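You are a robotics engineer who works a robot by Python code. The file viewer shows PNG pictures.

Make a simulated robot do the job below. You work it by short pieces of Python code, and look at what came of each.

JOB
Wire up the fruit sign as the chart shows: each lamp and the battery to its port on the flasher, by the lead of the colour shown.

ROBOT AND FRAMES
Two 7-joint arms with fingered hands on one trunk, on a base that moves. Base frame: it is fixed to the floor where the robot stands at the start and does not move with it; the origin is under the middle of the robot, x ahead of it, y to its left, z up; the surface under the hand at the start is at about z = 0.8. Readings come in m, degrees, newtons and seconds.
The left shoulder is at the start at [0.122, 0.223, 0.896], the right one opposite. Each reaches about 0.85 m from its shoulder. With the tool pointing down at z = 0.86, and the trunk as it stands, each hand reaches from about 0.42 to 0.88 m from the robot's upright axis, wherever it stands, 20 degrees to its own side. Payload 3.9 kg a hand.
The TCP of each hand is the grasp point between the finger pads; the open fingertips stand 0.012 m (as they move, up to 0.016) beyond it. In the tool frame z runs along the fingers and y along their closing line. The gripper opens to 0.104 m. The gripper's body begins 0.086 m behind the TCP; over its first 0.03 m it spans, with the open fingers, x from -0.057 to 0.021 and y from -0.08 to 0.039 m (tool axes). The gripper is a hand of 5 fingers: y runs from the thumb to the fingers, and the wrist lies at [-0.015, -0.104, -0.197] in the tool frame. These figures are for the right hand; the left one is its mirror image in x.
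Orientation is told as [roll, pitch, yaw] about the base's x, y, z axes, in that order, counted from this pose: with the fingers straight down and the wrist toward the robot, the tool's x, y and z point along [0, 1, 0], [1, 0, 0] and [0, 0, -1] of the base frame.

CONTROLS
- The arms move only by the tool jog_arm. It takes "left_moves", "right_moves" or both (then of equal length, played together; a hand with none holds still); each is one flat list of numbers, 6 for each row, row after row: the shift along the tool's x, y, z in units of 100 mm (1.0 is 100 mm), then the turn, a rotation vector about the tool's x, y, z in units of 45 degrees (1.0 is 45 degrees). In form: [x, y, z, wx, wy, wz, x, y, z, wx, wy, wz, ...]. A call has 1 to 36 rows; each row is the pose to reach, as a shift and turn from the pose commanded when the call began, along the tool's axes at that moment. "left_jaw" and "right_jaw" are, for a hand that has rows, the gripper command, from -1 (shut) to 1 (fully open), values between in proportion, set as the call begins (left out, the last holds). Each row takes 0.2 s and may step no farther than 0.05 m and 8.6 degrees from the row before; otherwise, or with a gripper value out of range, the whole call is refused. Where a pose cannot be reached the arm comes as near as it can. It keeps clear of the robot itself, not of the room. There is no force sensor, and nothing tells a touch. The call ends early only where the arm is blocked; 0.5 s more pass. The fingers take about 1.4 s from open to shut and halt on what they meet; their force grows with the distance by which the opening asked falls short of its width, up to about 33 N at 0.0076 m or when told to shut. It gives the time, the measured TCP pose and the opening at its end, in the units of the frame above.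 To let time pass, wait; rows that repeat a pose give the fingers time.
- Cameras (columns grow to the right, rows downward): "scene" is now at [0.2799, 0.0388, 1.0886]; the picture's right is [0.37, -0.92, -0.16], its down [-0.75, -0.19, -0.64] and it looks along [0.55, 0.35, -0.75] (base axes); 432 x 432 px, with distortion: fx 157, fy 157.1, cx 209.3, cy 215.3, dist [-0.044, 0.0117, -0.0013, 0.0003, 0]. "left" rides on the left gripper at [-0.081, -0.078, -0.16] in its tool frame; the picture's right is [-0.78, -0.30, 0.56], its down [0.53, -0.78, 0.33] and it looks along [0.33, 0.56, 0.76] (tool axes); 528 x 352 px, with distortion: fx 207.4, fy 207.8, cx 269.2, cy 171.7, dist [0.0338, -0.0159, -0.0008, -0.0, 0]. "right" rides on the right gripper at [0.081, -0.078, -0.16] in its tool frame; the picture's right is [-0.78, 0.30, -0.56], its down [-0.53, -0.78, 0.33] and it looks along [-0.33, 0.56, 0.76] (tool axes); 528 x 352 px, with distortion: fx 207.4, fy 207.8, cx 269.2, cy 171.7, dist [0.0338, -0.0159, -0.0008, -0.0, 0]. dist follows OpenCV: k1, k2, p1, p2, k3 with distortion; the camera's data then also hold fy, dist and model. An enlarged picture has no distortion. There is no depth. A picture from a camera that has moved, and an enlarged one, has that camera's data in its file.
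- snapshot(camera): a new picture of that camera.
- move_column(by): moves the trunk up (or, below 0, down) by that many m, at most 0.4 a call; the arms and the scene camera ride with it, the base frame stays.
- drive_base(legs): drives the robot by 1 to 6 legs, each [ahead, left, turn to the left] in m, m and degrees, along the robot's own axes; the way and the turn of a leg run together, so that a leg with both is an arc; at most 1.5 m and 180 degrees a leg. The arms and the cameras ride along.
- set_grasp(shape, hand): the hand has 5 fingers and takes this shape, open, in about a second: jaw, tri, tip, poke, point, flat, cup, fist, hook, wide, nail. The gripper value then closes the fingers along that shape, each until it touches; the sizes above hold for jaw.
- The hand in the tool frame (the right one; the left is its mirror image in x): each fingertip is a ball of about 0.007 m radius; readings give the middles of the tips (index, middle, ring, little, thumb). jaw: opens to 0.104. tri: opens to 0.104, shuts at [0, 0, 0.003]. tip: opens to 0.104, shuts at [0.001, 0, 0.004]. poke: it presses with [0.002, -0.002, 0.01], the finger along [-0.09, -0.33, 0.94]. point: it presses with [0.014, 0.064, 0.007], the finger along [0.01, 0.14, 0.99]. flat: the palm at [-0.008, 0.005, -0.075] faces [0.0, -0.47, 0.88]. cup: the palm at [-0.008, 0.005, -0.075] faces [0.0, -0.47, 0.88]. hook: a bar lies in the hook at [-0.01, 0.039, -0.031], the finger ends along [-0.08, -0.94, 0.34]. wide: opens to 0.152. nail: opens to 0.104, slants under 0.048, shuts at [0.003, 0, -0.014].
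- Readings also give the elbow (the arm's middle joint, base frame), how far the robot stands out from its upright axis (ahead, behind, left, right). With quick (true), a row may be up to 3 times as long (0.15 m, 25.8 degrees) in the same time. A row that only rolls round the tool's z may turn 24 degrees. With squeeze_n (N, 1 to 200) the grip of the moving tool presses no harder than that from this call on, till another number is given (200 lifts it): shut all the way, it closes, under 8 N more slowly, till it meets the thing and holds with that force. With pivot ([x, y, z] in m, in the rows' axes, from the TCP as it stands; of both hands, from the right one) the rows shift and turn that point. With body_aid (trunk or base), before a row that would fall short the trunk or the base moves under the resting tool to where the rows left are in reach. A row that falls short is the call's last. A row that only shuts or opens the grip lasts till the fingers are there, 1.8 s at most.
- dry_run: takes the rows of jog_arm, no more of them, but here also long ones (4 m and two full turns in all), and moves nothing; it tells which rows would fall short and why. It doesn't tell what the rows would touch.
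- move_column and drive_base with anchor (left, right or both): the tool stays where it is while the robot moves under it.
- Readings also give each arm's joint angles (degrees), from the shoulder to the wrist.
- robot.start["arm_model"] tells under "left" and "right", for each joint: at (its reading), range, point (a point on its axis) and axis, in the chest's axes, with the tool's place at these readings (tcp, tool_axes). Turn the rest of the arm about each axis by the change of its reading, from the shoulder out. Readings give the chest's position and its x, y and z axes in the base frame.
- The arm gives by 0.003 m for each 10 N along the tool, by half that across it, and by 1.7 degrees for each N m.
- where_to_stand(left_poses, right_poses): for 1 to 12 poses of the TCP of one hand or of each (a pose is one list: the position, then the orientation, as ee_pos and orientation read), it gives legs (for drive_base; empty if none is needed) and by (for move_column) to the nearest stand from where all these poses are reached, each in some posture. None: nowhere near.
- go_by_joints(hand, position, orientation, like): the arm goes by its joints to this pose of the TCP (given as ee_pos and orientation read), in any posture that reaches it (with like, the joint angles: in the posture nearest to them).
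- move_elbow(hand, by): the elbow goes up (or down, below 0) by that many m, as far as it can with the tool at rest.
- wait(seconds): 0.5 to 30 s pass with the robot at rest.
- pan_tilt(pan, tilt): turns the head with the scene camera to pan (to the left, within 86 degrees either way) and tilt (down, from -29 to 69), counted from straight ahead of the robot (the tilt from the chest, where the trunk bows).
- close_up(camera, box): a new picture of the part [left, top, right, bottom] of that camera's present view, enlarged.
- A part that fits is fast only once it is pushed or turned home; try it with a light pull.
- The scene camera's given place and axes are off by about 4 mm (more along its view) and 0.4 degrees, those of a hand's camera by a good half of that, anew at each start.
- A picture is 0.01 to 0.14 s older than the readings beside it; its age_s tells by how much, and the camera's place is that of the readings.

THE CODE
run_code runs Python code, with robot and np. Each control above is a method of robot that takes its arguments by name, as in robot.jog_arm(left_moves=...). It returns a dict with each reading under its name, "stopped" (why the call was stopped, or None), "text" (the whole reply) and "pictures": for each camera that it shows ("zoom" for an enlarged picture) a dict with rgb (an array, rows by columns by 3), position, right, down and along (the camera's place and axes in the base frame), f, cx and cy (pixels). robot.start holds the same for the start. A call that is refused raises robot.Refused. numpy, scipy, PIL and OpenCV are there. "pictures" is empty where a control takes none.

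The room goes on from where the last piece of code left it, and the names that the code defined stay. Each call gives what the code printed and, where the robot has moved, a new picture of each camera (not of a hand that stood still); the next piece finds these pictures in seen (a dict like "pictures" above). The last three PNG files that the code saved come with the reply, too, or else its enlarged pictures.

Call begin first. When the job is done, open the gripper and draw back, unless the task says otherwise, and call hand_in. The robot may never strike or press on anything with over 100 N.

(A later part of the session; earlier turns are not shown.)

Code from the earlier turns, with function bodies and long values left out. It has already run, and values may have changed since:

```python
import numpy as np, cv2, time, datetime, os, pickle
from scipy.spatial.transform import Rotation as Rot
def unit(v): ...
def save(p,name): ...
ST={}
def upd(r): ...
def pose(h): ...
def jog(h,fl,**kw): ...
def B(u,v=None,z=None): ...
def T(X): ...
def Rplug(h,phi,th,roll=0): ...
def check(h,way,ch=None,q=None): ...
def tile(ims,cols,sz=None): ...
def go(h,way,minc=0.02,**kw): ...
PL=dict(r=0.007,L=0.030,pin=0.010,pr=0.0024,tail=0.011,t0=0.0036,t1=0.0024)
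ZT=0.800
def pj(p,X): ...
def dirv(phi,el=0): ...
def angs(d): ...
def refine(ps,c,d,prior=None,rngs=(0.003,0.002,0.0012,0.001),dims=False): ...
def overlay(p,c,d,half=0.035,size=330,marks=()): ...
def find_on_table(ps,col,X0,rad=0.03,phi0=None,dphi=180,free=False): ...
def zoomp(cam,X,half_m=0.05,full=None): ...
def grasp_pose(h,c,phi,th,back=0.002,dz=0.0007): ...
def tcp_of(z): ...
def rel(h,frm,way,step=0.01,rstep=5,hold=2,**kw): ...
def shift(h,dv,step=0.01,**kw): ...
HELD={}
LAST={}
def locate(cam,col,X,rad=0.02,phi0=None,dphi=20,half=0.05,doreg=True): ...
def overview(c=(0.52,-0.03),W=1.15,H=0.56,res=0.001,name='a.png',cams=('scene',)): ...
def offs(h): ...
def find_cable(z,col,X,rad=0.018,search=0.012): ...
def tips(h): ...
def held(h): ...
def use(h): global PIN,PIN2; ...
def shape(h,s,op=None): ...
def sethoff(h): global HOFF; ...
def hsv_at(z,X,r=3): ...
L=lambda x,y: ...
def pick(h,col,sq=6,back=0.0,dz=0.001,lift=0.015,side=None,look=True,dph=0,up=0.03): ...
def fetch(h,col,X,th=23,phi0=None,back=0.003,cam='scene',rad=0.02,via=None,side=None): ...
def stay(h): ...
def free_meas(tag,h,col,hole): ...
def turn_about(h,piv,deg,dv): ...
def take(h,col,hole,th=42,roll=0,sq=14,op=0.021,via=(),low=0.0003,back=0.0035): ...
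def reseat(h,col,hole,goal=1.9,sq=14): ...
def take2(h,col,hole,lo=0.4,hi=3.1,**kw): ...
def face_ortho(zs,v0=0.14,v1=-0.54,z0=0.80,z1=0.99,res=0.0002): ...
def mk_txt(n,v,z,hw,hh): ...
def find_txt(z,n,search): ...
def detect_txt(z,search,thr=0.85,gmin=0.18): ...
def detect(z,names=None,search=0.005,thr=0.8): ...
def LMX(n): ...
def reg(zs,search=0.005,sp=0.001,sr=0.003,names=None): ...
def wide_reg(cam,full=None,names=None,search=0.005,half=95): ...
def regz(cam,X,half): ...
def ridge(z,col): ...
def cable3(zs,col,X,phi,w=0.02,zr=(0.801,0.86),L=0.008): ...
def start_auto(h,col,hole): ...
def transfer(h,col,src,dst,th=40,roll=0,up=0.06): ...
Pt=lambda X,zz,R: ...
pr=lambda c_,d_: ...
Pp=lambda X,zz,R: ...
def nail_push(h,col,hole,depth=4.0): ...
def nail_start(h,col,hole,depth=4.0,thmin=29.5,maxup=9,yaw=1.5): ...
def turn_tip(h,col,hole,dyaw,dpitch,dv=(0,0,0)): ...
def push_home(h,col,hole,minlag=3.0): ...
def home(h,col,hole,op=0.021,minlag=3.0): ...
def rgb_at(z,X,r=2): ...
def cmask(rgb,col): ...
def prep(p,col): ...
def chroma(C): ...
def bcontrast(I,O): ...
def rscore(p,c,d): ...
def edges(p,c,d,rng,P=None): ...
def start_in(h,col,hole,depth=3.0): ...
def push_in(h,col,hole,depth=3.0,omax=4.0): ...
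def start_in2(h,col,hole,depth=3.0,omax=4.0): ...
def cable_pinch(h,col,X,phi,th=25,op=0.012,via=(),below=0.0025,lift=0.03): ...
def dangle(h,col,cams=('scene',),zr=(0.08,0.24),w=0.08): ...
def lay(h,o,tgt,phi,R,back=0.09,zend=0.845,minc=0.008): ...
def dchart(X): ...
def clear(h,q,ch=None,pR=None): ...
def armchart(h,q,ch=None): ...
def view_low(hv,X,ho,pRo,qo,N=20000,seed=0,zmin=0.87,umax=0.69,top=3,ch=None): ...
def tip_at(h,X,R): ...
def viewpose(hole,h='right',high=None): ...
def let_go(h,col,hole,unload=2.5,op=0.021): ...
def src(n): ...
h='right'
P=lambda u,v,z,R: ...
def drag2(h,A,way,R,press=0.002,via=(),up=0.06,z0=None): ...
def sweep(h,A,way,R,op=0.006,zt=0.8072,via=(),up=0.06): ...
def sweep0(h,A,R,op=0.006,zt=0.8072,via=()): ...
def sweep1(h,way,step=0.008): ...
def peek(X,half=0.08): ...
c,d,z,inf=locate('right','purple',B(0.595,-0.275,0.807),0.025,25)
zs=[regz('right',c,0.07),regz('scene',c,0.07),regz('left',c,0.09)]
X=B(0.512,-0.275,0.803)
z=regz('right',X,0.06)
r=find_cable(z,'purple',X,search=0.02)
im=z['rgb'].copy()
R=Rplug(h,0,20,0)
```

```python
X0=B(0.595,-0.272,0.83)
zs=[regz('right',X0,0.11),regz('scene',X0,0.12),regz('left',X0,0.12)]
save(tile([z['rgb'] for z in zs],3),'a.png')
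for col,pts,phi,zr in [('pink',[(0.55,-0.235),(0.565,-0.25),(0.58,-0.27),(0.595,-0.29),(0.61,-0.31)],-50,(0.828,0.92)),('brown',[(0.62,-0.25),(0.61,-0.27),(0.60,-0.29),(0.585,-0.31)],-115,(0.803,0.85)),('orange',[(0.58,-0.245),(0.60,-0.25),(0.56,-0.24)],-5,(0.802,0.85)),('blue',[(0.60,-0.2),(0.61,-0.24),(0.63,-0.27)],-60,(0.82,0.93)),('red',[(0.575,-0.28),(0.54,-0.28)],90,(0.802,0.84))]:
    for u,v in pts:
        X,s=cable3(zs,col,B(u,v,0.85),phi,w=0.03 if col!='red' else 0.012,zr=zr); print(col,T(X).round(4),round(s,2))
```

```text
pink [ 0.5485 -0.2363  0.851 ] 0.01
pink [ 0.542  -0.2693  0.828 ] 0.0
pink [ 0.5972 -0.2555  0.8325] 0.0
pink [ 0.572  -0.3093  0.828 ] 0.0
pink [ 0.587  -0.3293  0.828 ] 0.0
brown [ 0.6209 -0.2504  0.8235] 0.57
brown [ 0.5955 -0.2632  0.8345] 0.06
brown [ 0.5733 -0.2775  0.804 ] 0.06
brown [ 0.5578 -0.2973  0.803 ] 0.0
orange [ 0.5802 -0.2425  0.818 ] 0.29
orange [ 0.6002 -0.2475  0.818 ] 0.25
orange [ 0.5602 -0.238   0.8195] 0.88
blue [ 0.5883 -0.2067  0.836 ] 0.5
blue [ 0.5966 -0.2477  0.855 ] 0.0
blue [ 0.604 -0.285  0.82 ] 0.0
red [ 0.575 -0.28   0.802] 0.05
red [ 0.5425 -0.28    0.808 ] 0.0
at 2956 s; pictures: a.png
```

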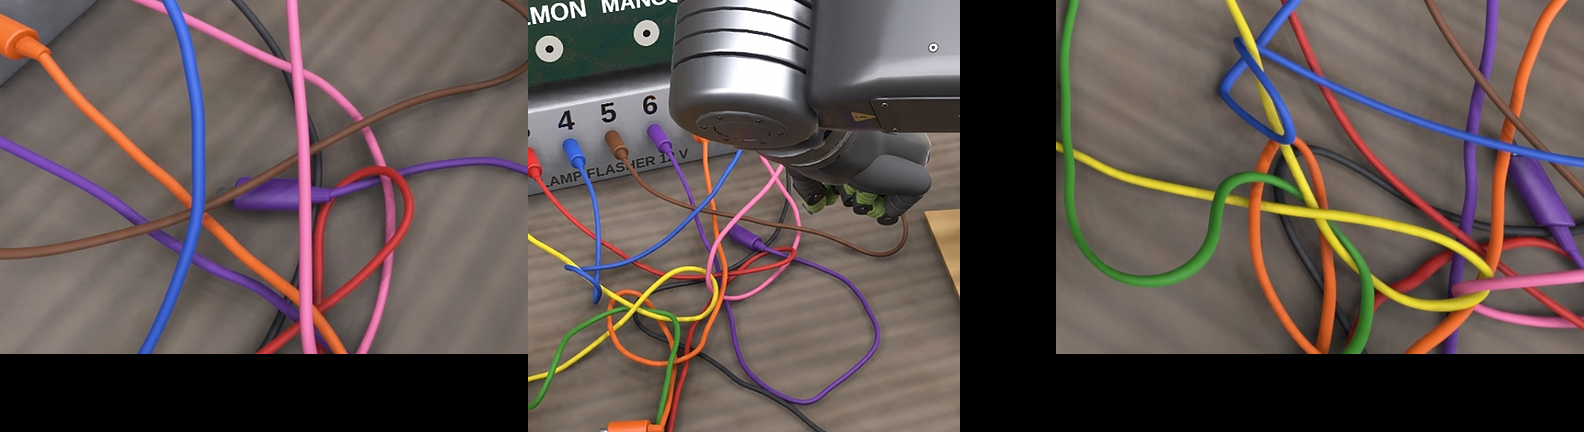

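```python
S={}
for col,pts,phi,zr in [('pink',[(0.545,-0.225),(0.555,-0.24),(0.57,-0.255),(0.585,-0.275),(0.60,-0.295),(0.615,-0.315)],-50,(0.826,0.92)),('brown',[(0.62,-0.25),(0.61,-0.27),(0.60,-0.29),(0.585,-0.31),(0.57,-0.33)],-115,(0.803,0.85)),('orange',[(0.56,-0.24),(0.58,-0.245),(0.60,-0.25)],-5,(0.802,0.85)),('blue',[(0.60,-0.2),(0.61,-0.24),(0.63,-0.27)],-60,(0.82,0.93)),('red',[(0.575,-0.28),(0.54,-0.28)],90,(0.802,0.84))]:
    for u,v in pts:
        X,s=cable3(zs[:2],col,B(u,v,0.85),phi,w=0.03 if col!='red' else 0.012,zr=zr); print(col,T(X).round(4),round(s,2)); S.setdefault(col,[]).append(X)
c,d,inf=find_on_table(zs[:2],'purple',B(0.598,-0.272,0.807),0.01,22,10); print(T(c),angs(d),inf)
save(tile([overlay(z,c,d,0.04,500) for z in zs[:2]],2),'a.png'); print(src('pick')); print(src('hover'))
```

```text
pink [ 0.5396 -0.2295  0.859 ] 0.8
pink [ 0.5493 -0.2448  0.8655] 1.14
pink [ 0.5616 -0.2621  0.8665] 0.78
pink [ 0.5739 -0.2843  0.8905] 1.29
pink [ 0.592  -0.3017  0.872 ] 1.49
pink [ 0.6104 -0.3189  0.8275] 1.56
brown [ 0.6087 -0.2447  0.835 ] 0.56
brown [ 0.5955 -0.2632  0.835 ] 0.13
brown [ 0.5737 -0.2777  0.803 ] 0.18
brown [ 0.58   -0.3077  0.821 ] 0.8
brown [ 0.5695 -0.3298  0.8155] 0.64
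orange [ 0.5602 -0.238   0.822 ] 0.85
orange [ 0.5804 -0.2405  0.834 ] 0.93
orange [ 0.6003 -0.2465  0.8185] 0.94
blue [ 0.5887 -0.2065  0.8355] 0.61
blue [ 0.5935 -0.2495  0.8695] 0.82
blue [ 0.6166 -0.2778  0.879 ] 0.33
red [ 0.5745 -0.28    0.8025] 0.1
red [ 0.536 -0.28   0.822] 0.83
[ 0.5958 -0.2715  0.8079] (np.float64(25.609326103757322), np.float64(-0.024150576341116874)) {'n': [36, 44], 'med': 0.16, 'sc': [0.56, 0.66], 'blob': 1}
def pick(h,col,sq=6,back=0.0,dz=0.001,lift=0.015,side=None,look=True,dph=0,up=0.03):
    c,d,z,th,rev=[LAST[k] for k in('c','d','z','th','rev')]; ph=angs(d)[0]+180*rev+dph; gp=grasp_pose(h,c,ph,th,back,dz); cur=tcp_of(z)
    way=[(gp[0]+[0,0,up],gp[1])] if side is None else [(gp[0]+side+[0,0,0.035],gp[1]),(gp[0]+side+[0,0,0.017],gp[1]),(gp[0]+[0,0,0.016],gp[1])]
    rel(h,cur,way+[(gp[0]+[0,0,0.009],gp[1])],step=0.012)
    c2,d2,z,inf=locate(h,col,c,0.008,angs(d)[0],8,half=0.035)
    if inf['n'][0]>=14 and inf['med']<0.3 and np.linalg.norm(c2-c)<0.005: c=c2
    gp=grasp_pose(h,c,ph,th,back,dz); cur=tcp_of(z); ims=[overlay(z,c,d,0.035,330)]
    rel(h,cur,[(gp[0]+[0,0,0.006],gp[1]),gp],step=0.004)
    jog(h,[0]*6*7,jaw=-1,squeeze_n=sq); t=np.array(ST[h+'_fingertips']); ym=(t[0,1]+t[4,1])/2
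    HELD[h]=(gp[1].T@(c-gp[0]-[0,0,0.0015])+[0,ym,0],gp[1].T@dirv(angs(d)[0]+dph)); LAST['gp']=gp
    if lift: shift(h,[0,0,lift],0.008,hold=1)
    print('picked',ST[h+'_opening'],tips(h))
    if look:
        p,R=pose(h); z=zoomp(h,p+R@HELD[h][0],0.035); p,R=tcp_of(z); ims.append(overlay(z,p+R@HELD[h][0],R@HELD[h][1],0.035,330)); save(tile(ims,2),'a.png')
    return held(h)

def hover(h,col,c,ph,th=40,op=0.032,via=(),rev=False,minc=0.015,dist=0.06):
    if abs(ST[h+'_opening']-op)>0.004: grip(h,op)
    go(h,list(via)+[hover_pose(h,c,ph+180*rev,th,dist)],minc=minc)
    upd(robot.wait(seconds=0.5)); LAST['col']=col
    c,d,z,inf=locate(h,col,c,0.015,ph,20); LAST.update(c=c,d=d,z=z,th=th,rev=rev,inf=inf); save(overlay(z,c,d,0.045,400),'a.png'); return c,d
at 2956 s; pictures: a.png
```

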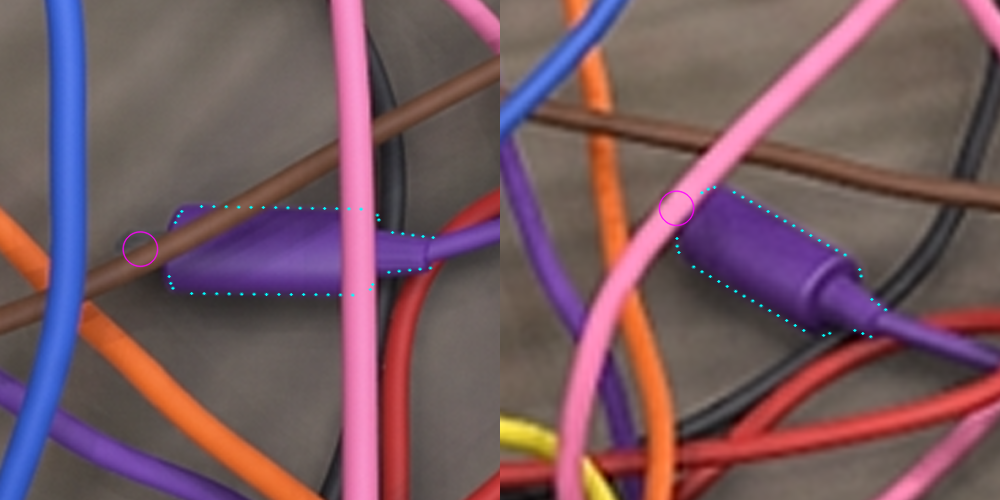

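```python
shape(h,'nail',0.023); sethoff(h); use(h)
c0=c.copy(); c0[2]=ZT+PL['r']; ph=25.6; th=26; gp=grasp_pose(h,c0,ph,th,0.004,0.0003); D=dirv(ph)
W=[(gp[0]-D*0.085+[0,0,0.10],gp[1]),(gp[0]-D*0.075+[0,0,0.036],gp[1])]
print(check(h,W+[gp])[:3],ST['right_opening'])
go(h,W,minc=0.005,step=0.012); upd(robot.wait(seconds=0.5))
z=regz(h,c0-D*0.03,0.07); cur=tcp_of(z)
rel(h,cur,[(gp[0]-D*0.03+[0,0,0.030],gp[1]),(gp[0]-D*0.012+[0,0,0.024],gp[1])],step=0.006)
z=regz(h,c0,0.06); save(tile([overlay(z,c0,D,0.05,600),cv2.resize(zoomp('left',c0+[0,0,0.02],0.08)['rgb'],None,fx=1.5,fy=1.5)],2),'a.png')
```

```text
((0.034, 'palm', 'table'), np.float64(0.0), 27) 0.0234
at 2966 s; pictures: scene, right, a.png
```

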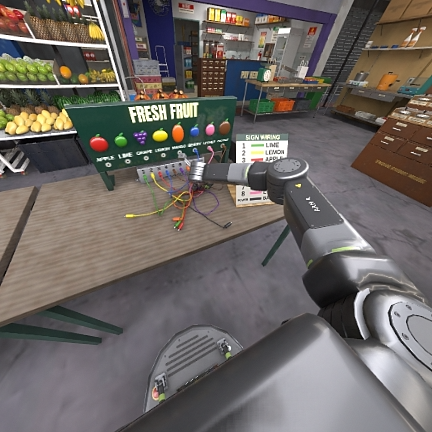

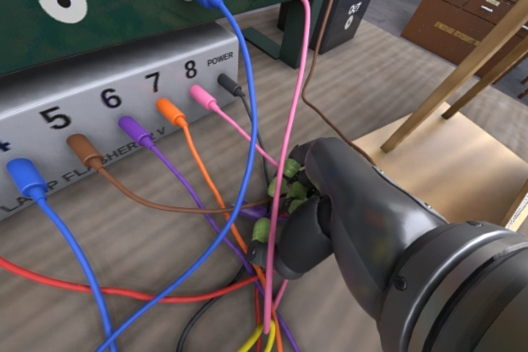

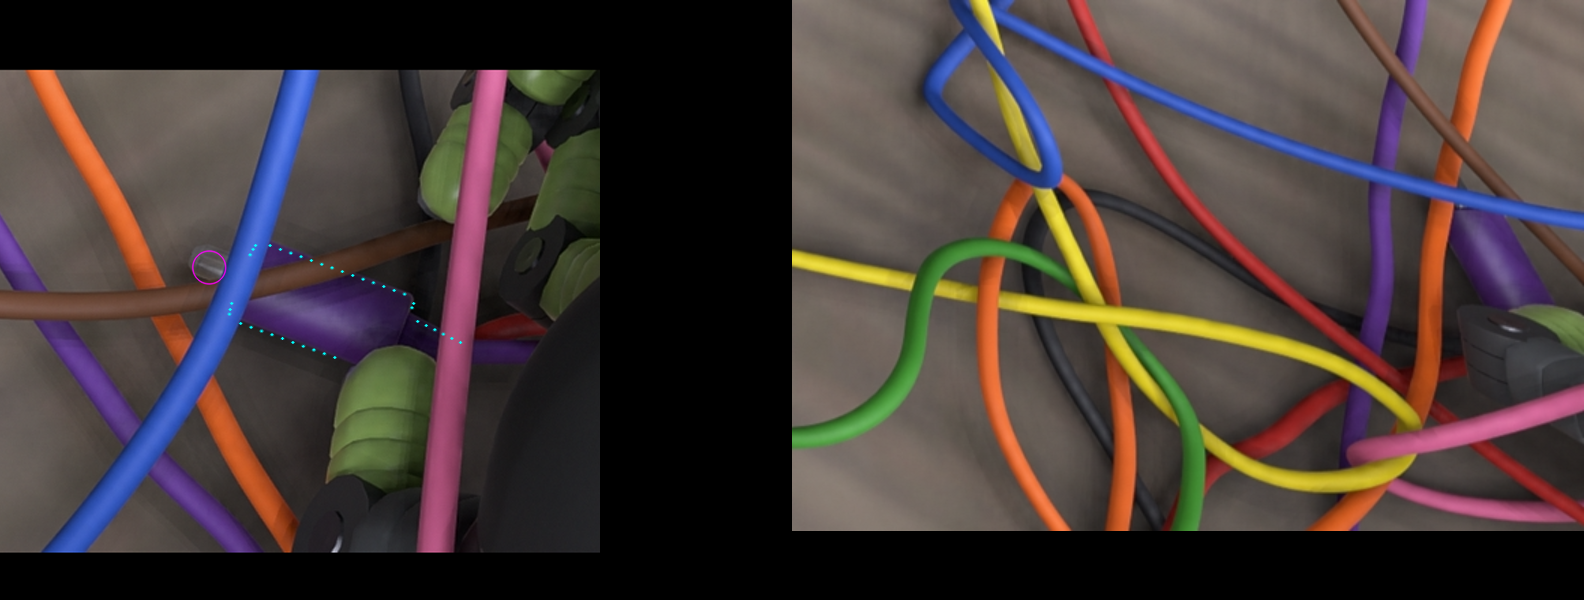

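```python
Lf=dirv(ph+90); cur=tcp_of(z)
rel(h,cur,[(gp[0]-D*0.021+Lf*0.008+[0,0,0.024],gp[1]),(gp[0]-D*0.021+Lf*0.008+[0,0,0.0115],gp[1]),(gp[0]-D*0.016+Lf*0.0+[0,0,0.0095],gp[1]),(gp[0]-D*0.004+[0,0,0.0075],gp[1])],step=0.004)
z=regz(h,c0,0.045); save(overlay(z,c0,D,0.04,600),'a.png'); print(T(tcp_of(z)[0]-gp[0])*1000)
```

```text
[-2.8986 -1.8583  7.4947]
at 2970 s; pictures: scene, right, a.png
```

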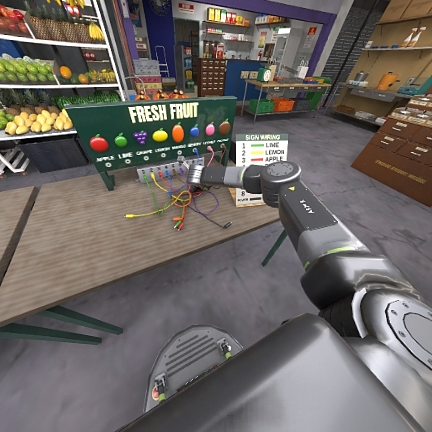

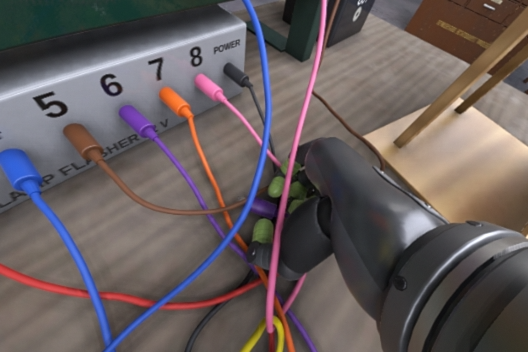

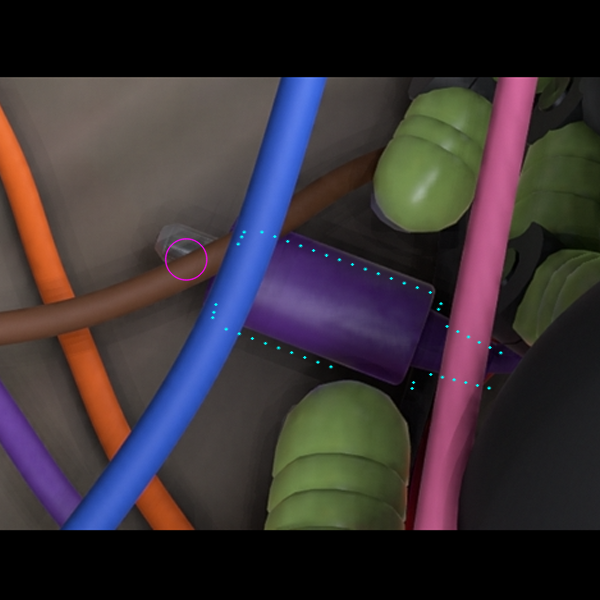

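```python
c1=c0+D*0.0015-Lf*0.0007; gp=grasp_pose(h,c1,ph,th,0.004,0.0003); cur=tcp_of(z)
rel(h,cur,[(gp[0]+[0,0,0.005],gp[1]),gp],step=0.003)
jog(h,[0]*6*7,jaw=-1,squeeze_n=8); t=np.array(ST[h+'_fingertips']); ym=(t[0,1]+t[4,1])/2
HELD[h]=(gp[1].T@(c1-gp[0]-[0,0,0.0015])+[0,ym,0],gp[1].T@D); LAST['col']='purple'
print(ST['right_opening'],tips(h),held(h))
shift(h,-D*0.003+[0,0,0.006],0.004)
def inhand(h,half=0.04,sz=500):
    p,R=pose(h); z=zoomp(h,p+R@HELD[h][0],half); p,R=tcp_of(z); return overlay(z,p+R@HELD[h][0],R@HELD[h][1],half,sz)
save(inhand(h),'a.png'); print(tips(h),held(h))
```

```text
0.0075 [  3.1   9.3 -15.    3.4 -13.9 -15.1] True
[  3.   10.  -12.9   3.4 -13.9 -15.1] True
at 2975 s; pictures: scene, right, a.png
```

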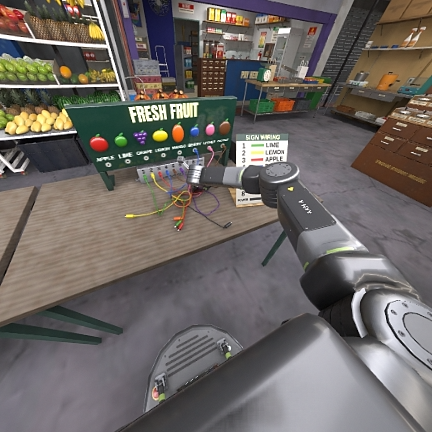

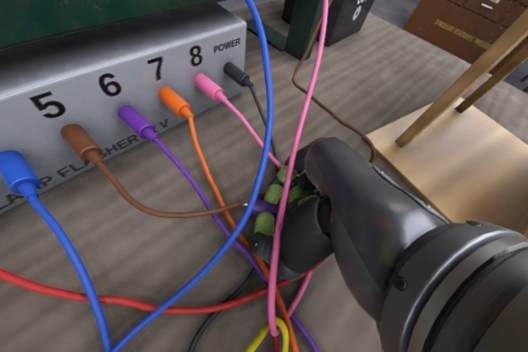

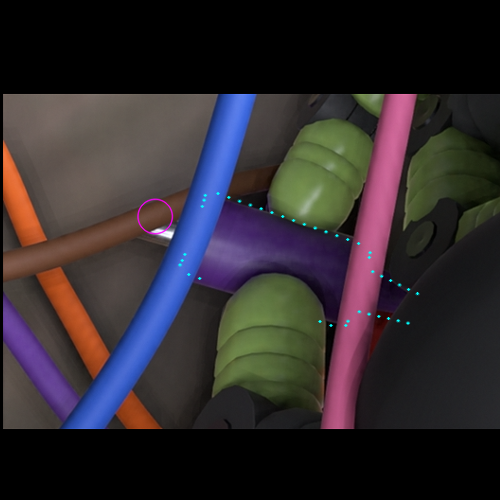

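```python
jog(h,[0]*18,jaw=-1,squeeze_n=12)
p,R=pose(h); rel(h,(p,R),[(p-D*0.018+[0,0,0.006],R),(p-D*0.035+[0,0,0.022],R),(p-D*0.065+[0,0,0.035],R)],step=0.005)
i1=inhand(h); print(tips(h),held(h))
save(tile([i1,cv2.resize(zoomp('scene',B(0.54,-0.28,0.83),0.13)['rgb'],(500,500))],2),'a.png')
```

```text
[  4.    9.1 -12.8   3.4 -13.1 -14.2] True
at 2979 s; pictures: scene, right, a.png
```

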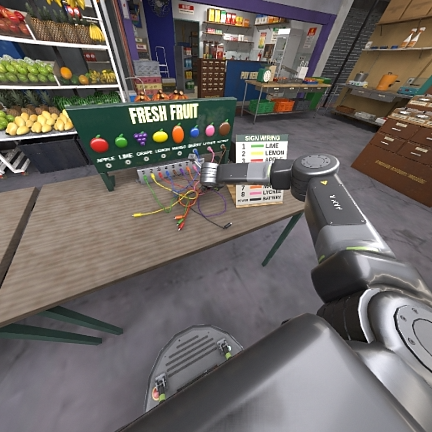

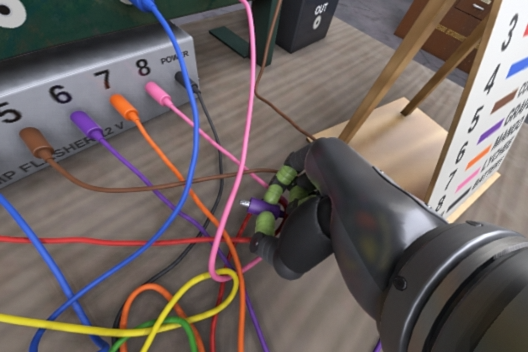

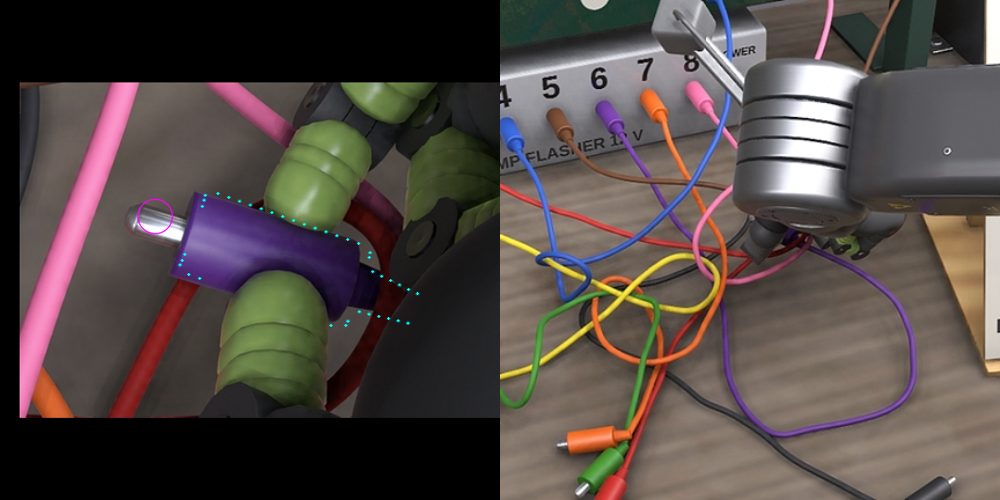

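```python
p,R=pose(h); rel(h,(p,R),[(p+[0,0,0.04],R),(p+B(0.005,0.01,0.075),R)],step=0.006)
i1=inhand(h); print(tips(h),held(h),T(pose(h)[0]))
save(tile([i1,cv2.resize(zoomp('scene',B(0.53,-0.27,0.85),0.13)['rgb'],(700,700))],2),'a.png')
```

```text
[  2.8   9.6 -11.8   3.4 -13.1 -14.2] True [ 0.5418 -0.2905  0.9081]
at 2983 s; pictures: scene, right, a.png
```

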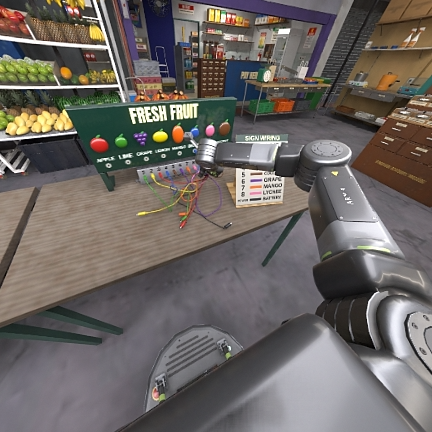

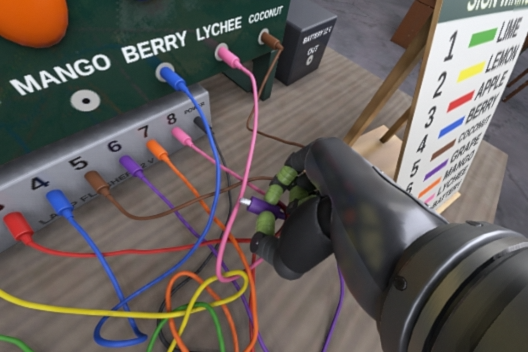

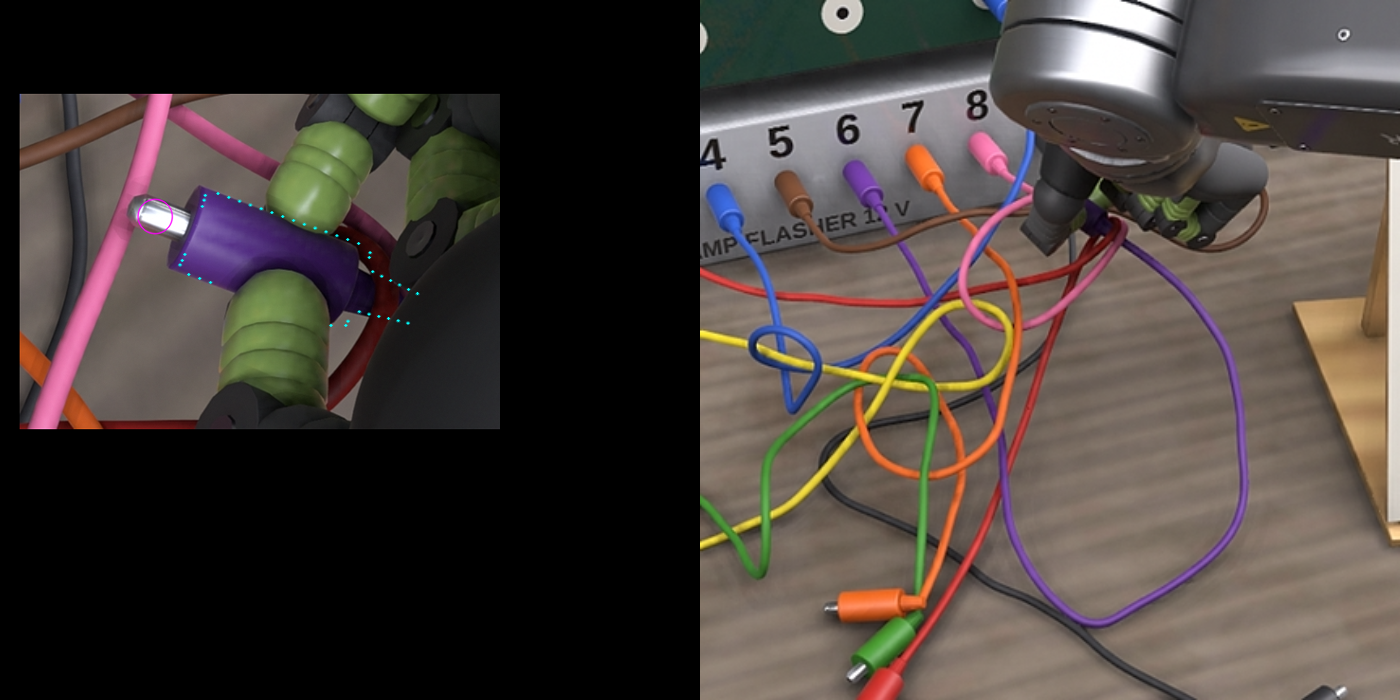

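```python
p,R=pose(h); go(h,[(p+B(0.0,0.015,0.07),R)],step=0.006,minc=0.01); upd(robot.wait(seconds=0.5))
i1=inhand(h); print(tips(h),held(h),T(pose(h)[0]))
save(tile([i1,cv2.resize(zoomp('scene',B(0.53,-0.25,0.89),0.15)['rgb'],(700,700))],2),'a.png')
```

```text
[  2.8   9.6 -11.8   1.9 -13.1 -15.2] True [ 0.5406 -0.2726  0.9803]
at 2988 s; pictures: scene, right, a.png
```

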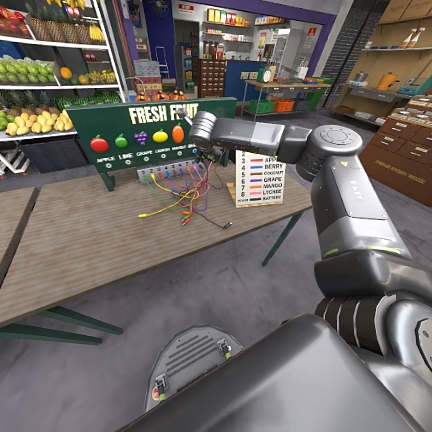

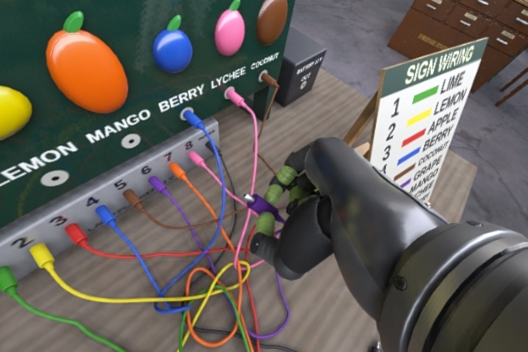

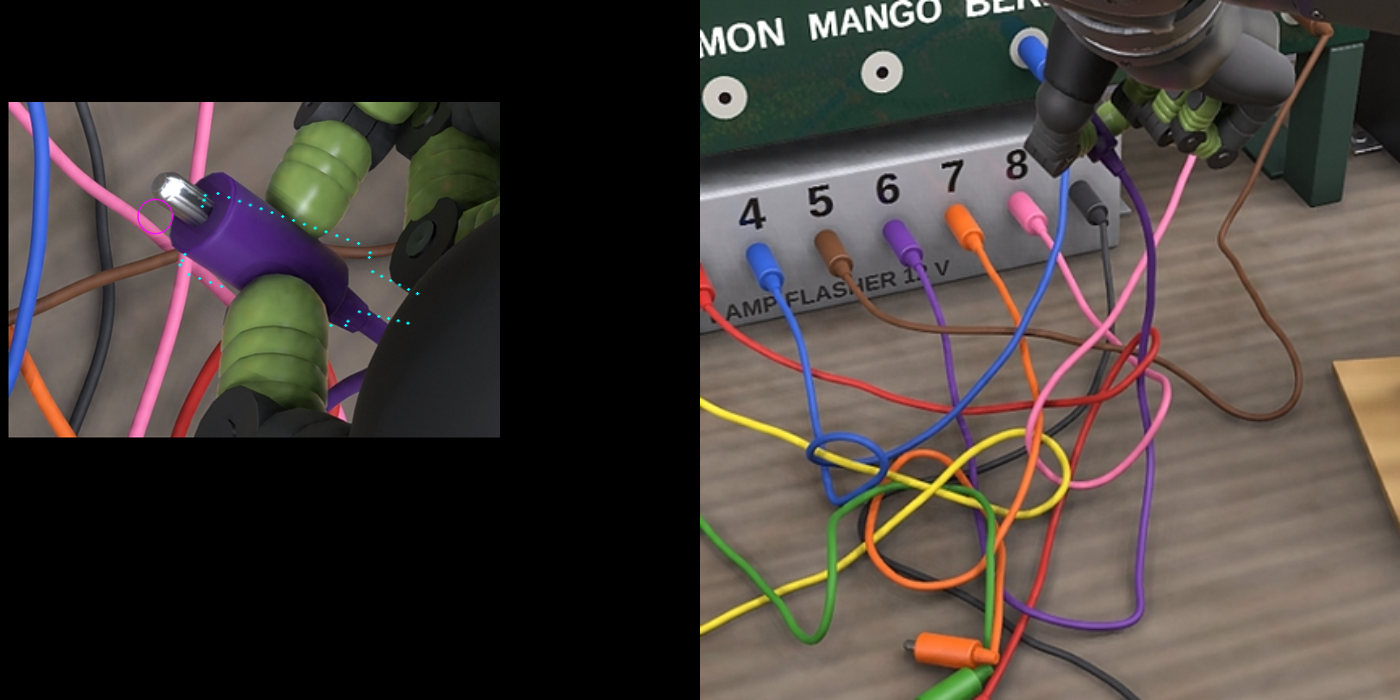

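```python
def fit_held(h,col,cams=None,img=True):
    p,R=pose(h); ct,dt=HELD[h]; c=p+R@ct
    zs=[prep(regz(cam,c,0.045),col) for cam in (cams or (h,))]
    p,R=tcp_of(zs[0]); g=ct-dt*offs(h)[1]/1000; best=None
    for a in range(-70,71,6):
        for yw in (-10,0,10):
            dd=Rot.from_rotvec([0,np.radians(a),0]).apply(dt); dd=unit(dd+[0,np.tan(np.radians(yw)),0])
            for s in (0.0,0.003,0.006):
                cc=p+R@(g+dd*s); sc=sum(rscore(z,cc,R@dd) for z in zs)
                if best is None or sc>best[0]: best=(sc,cc,R@dd)
    G=p+R@g; c,d,inf=refine(zs,best[1],best[2],lambda c,d:list(np.cross(G-c,d)/0.0012))
    HELD[h]=(R.T@(c-p),R.T@d); print('held fit',offs(h),np.round(angs(d),1),inf)
    if img: save(tile([overlay(z,c,d,0.04,400) for z in zs],len(zs)),'b.png')
    return inf
fit_held(h,'purple')
p,R=pose(h)
for th2 in (45,60): print(th2,check(h,[(p+B(0,0,0.08),Rplug(h,25,th2)),(p+B(0,0.0,0.2),Rplug(h,25,th2))])[:3])
```

```text
held fit (-2.9, 4.6, -13.8) [29.2 39.3] {'n': [32], 'med': 0.054}
45 ((0.103, 'palm', 'chart'), np.float64(0.0), 34)
60 ((0.099, 'palm', 'chart'), np.float64(0.0), 18)
at 2988 s; pictures: b.png
```

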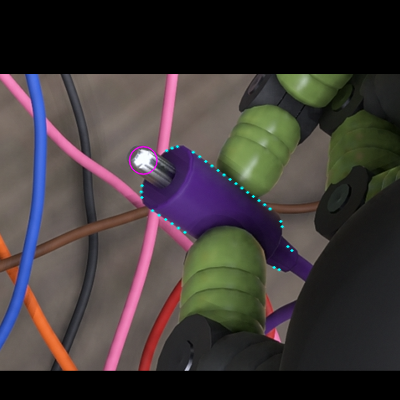

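```python
R2=Rplug(h,25,64)
go(h,[(p+B(0.005,0,0.02),R2),(p+B(0.01,0.0,0.11),R2)],step=0.008,rstep=4,minc=0.01); upd(robot.wait(seconds=0.5))
print(tips(h),held(h),T(pose(h)[0])); fit_held(h,'purple')
save(cv2.resize(zoomp('scene',B(0.54,-0.24,0.90),0.17)['rgb'],(800,800)),'a.png')
```

```text
[  2.8   9.6 -11.8   1.9 -13.1 -15.2] True [ 0.5498 -0.2764  1.09  ]
held fit (-2.6, 5.1, -12.1) [42.8 75.6] {'n': [32], 'med': 0.058}
at 2993 s; pictures: scene, right, b.png, a.png
```

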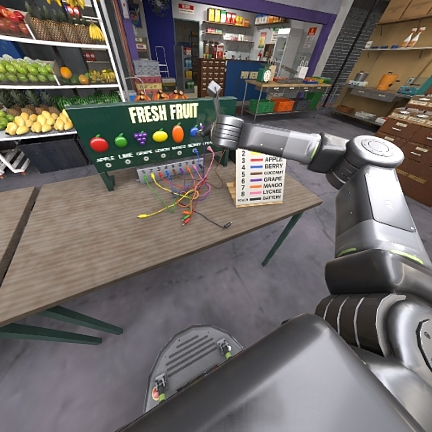

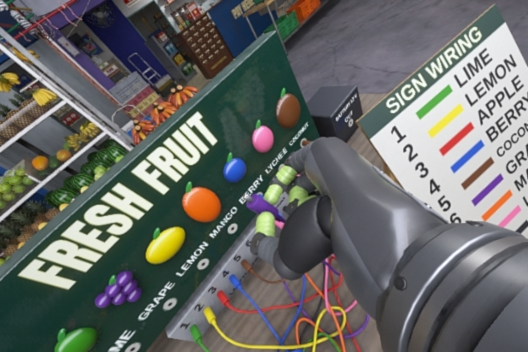

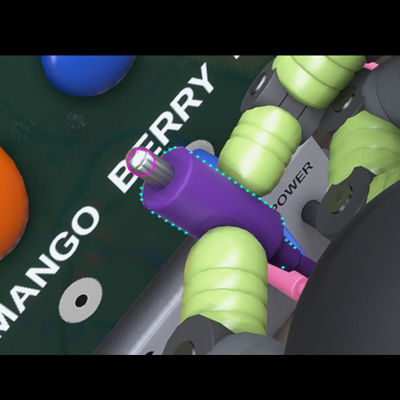

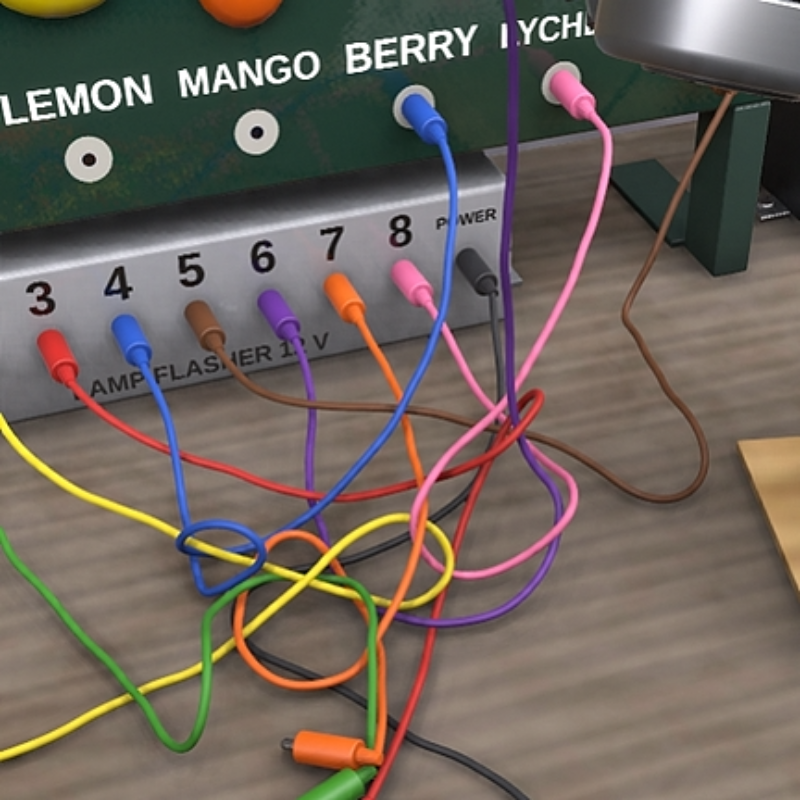

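```python
p,R=pose(h); go(h,[(p+B(0.0,0.0,0.09),R)],step=0.006,minc=0.01); upd(robot.wait(seconds=0.5))
print(tips(h),held(h),T(pose(h)[0])); fit_held(h,'purple',img=False)
save(cv2.resize(zoomp('scene',B(0.57,-0.25,0.87),0.13)['rgb'],(800,800)),'a.png')
```

```text
[  2.8   9.6 -11.8   2.3 -12.7 -15.3] True [ 0.5504 -0.275   1.1791]
held fit (-2.5, 5.2, -12.1) [31.2 76.2] {'n': [33], 'med': 0.039}
at 2997 s; pictures: scene, right, a.png
```

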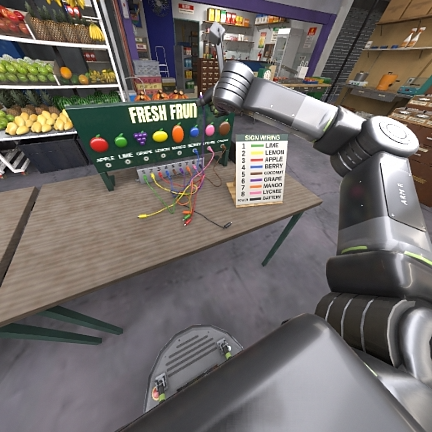

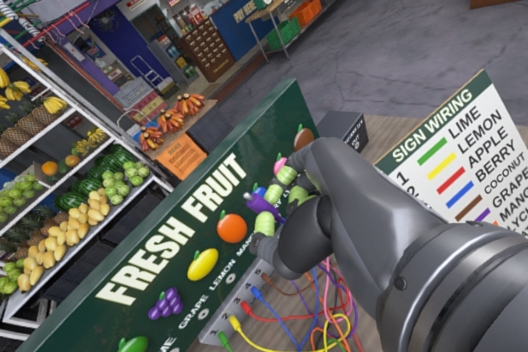

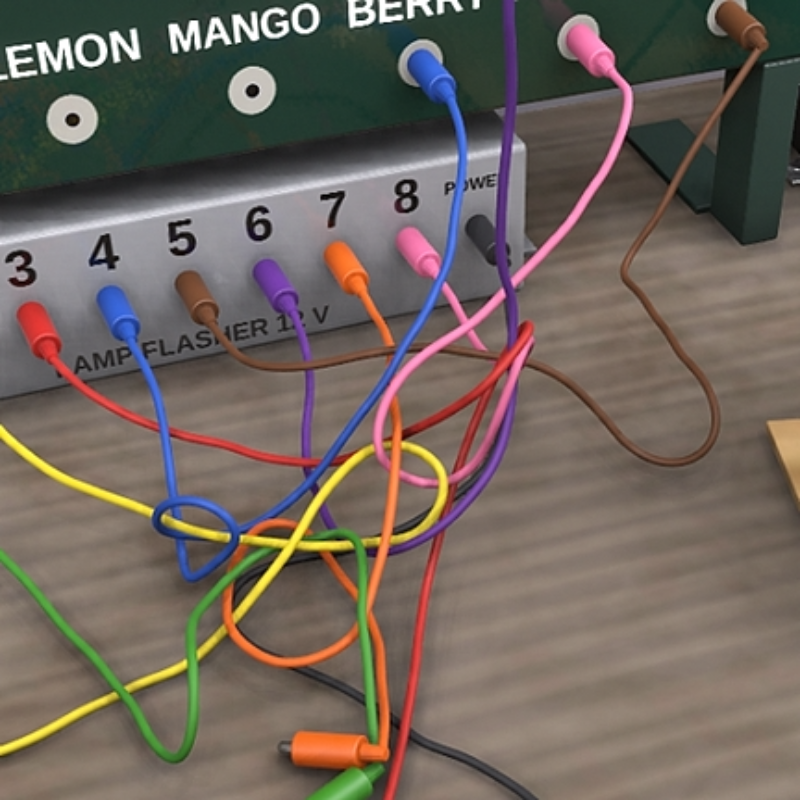

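```python
a=zoomp('scene',B(0.555,-0.25,0.86),0.06)['rgb']; b=zoomp('right',B(0.555,-0.25,0.85),0.07)['rgb']; c_=zoomp('left',B(0.555,-0.25,0.85),0.07)['rgb']
save(tile([cv2.resize(a,None,fx=1.7,fy=1.7),cv2.resize(b,None,fx=1.6,fy=1.6)],2),'a.png'); save(cv2.resize(c_,None,fx=1.6,fy=1.6),'b.png')
```

```text
at 2997 s; pictures: a.png, b.png
```

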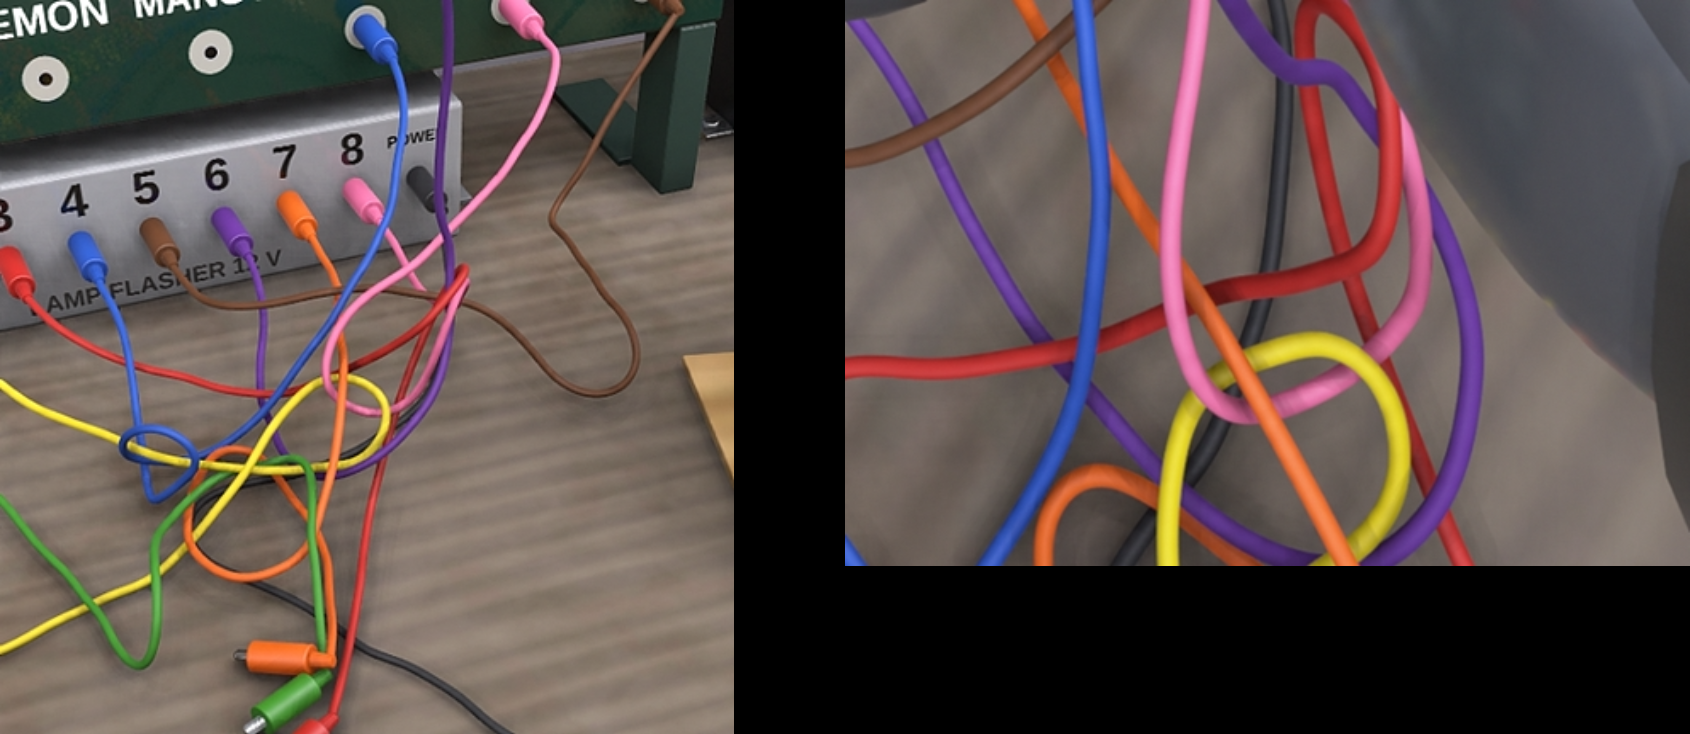

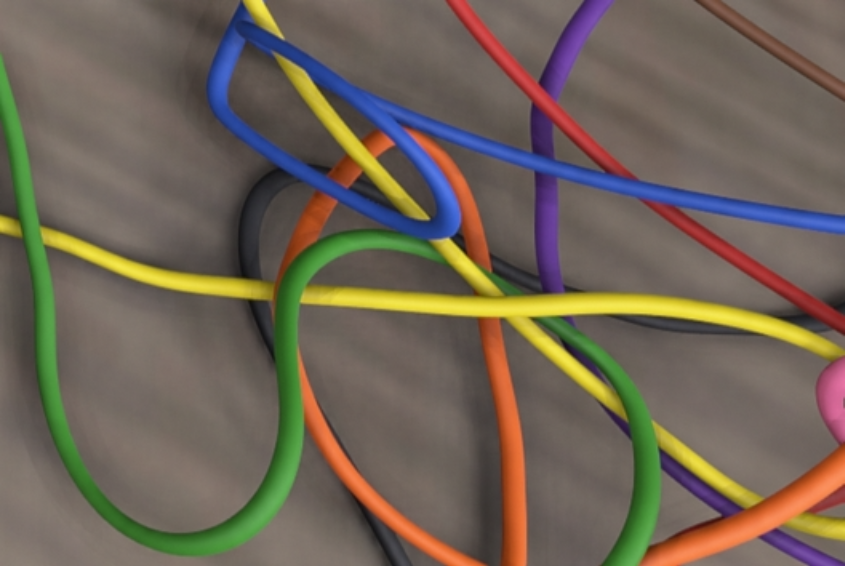

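```python
p,R=pose(h); go(h,[(p+B(0.015,0.0,0.07),R)],step=0.005,minc=0.01); upd(robot.wait(seconds=0.5))
print(tips(h),held(h),T(pose(h)[0])); fit_held(h,'purple',img=False)
save(cv2.resize(zoomp('scene',B(0.57,-0.25,0.88),0.13)['rgb'],(800,800)),'a.png')
```

```text
[  2.8   9.6 -11.8   1.7 -12.7 -15. ] True [ 0.5664 -0.2761  1.2486]
held fit (-2.3, 5.0, -11.0) [45.9 74.1] {'n': [33], 'med': 0.066}
at 3001 s; pictures: scene, right, a.png
```

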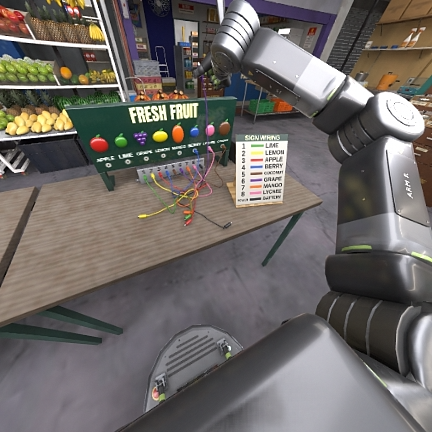

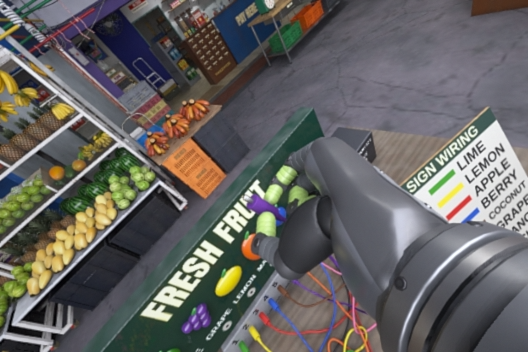

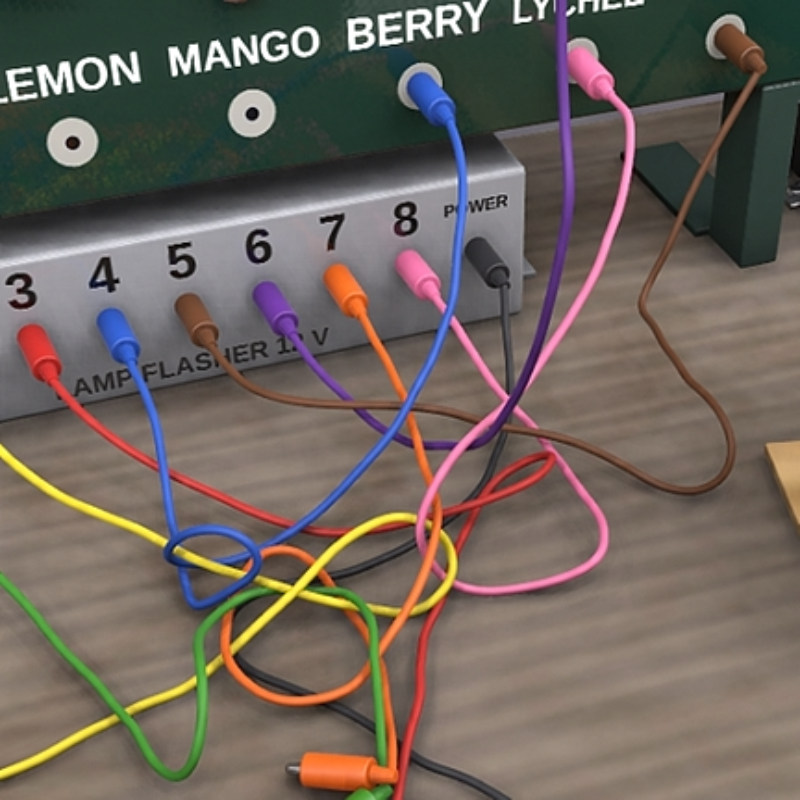

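```python
LAST['col']='purple'
via=[(B(0.56,-0.12,1.15),Rplug(h,55,55)),(B(0.59,0.0,1.02),Rplug(h,80,35)),(B(0.61,0.05,0.92),Rplug(h,82,20))]
gp=grasp_pose(h,B(0.615,0.055,0.8068),82,15,dz=0.003); print(check(h,via+[gp])[:3])
go(h,via,step=0.012,rstep=4,minc=0.005); upd(robot.wait(seconds=0.5)); print(held(h)); fit_held(h,'purple')
save(cv2.resize(zoomp('scene',B(0.57,-0.12,0.85),0.22)['rgb'],(800,800)),'a.png')
```

```text
((0.033, 'palm', 'table'), np.float64(0.0315), 0)
True
held fit (-4.1, 4.1, -6.6) [84.3 26.7] {'n': [34], 'med': 0.073}
at 3012 s; pictures: scene, right, b.png, a.png
```

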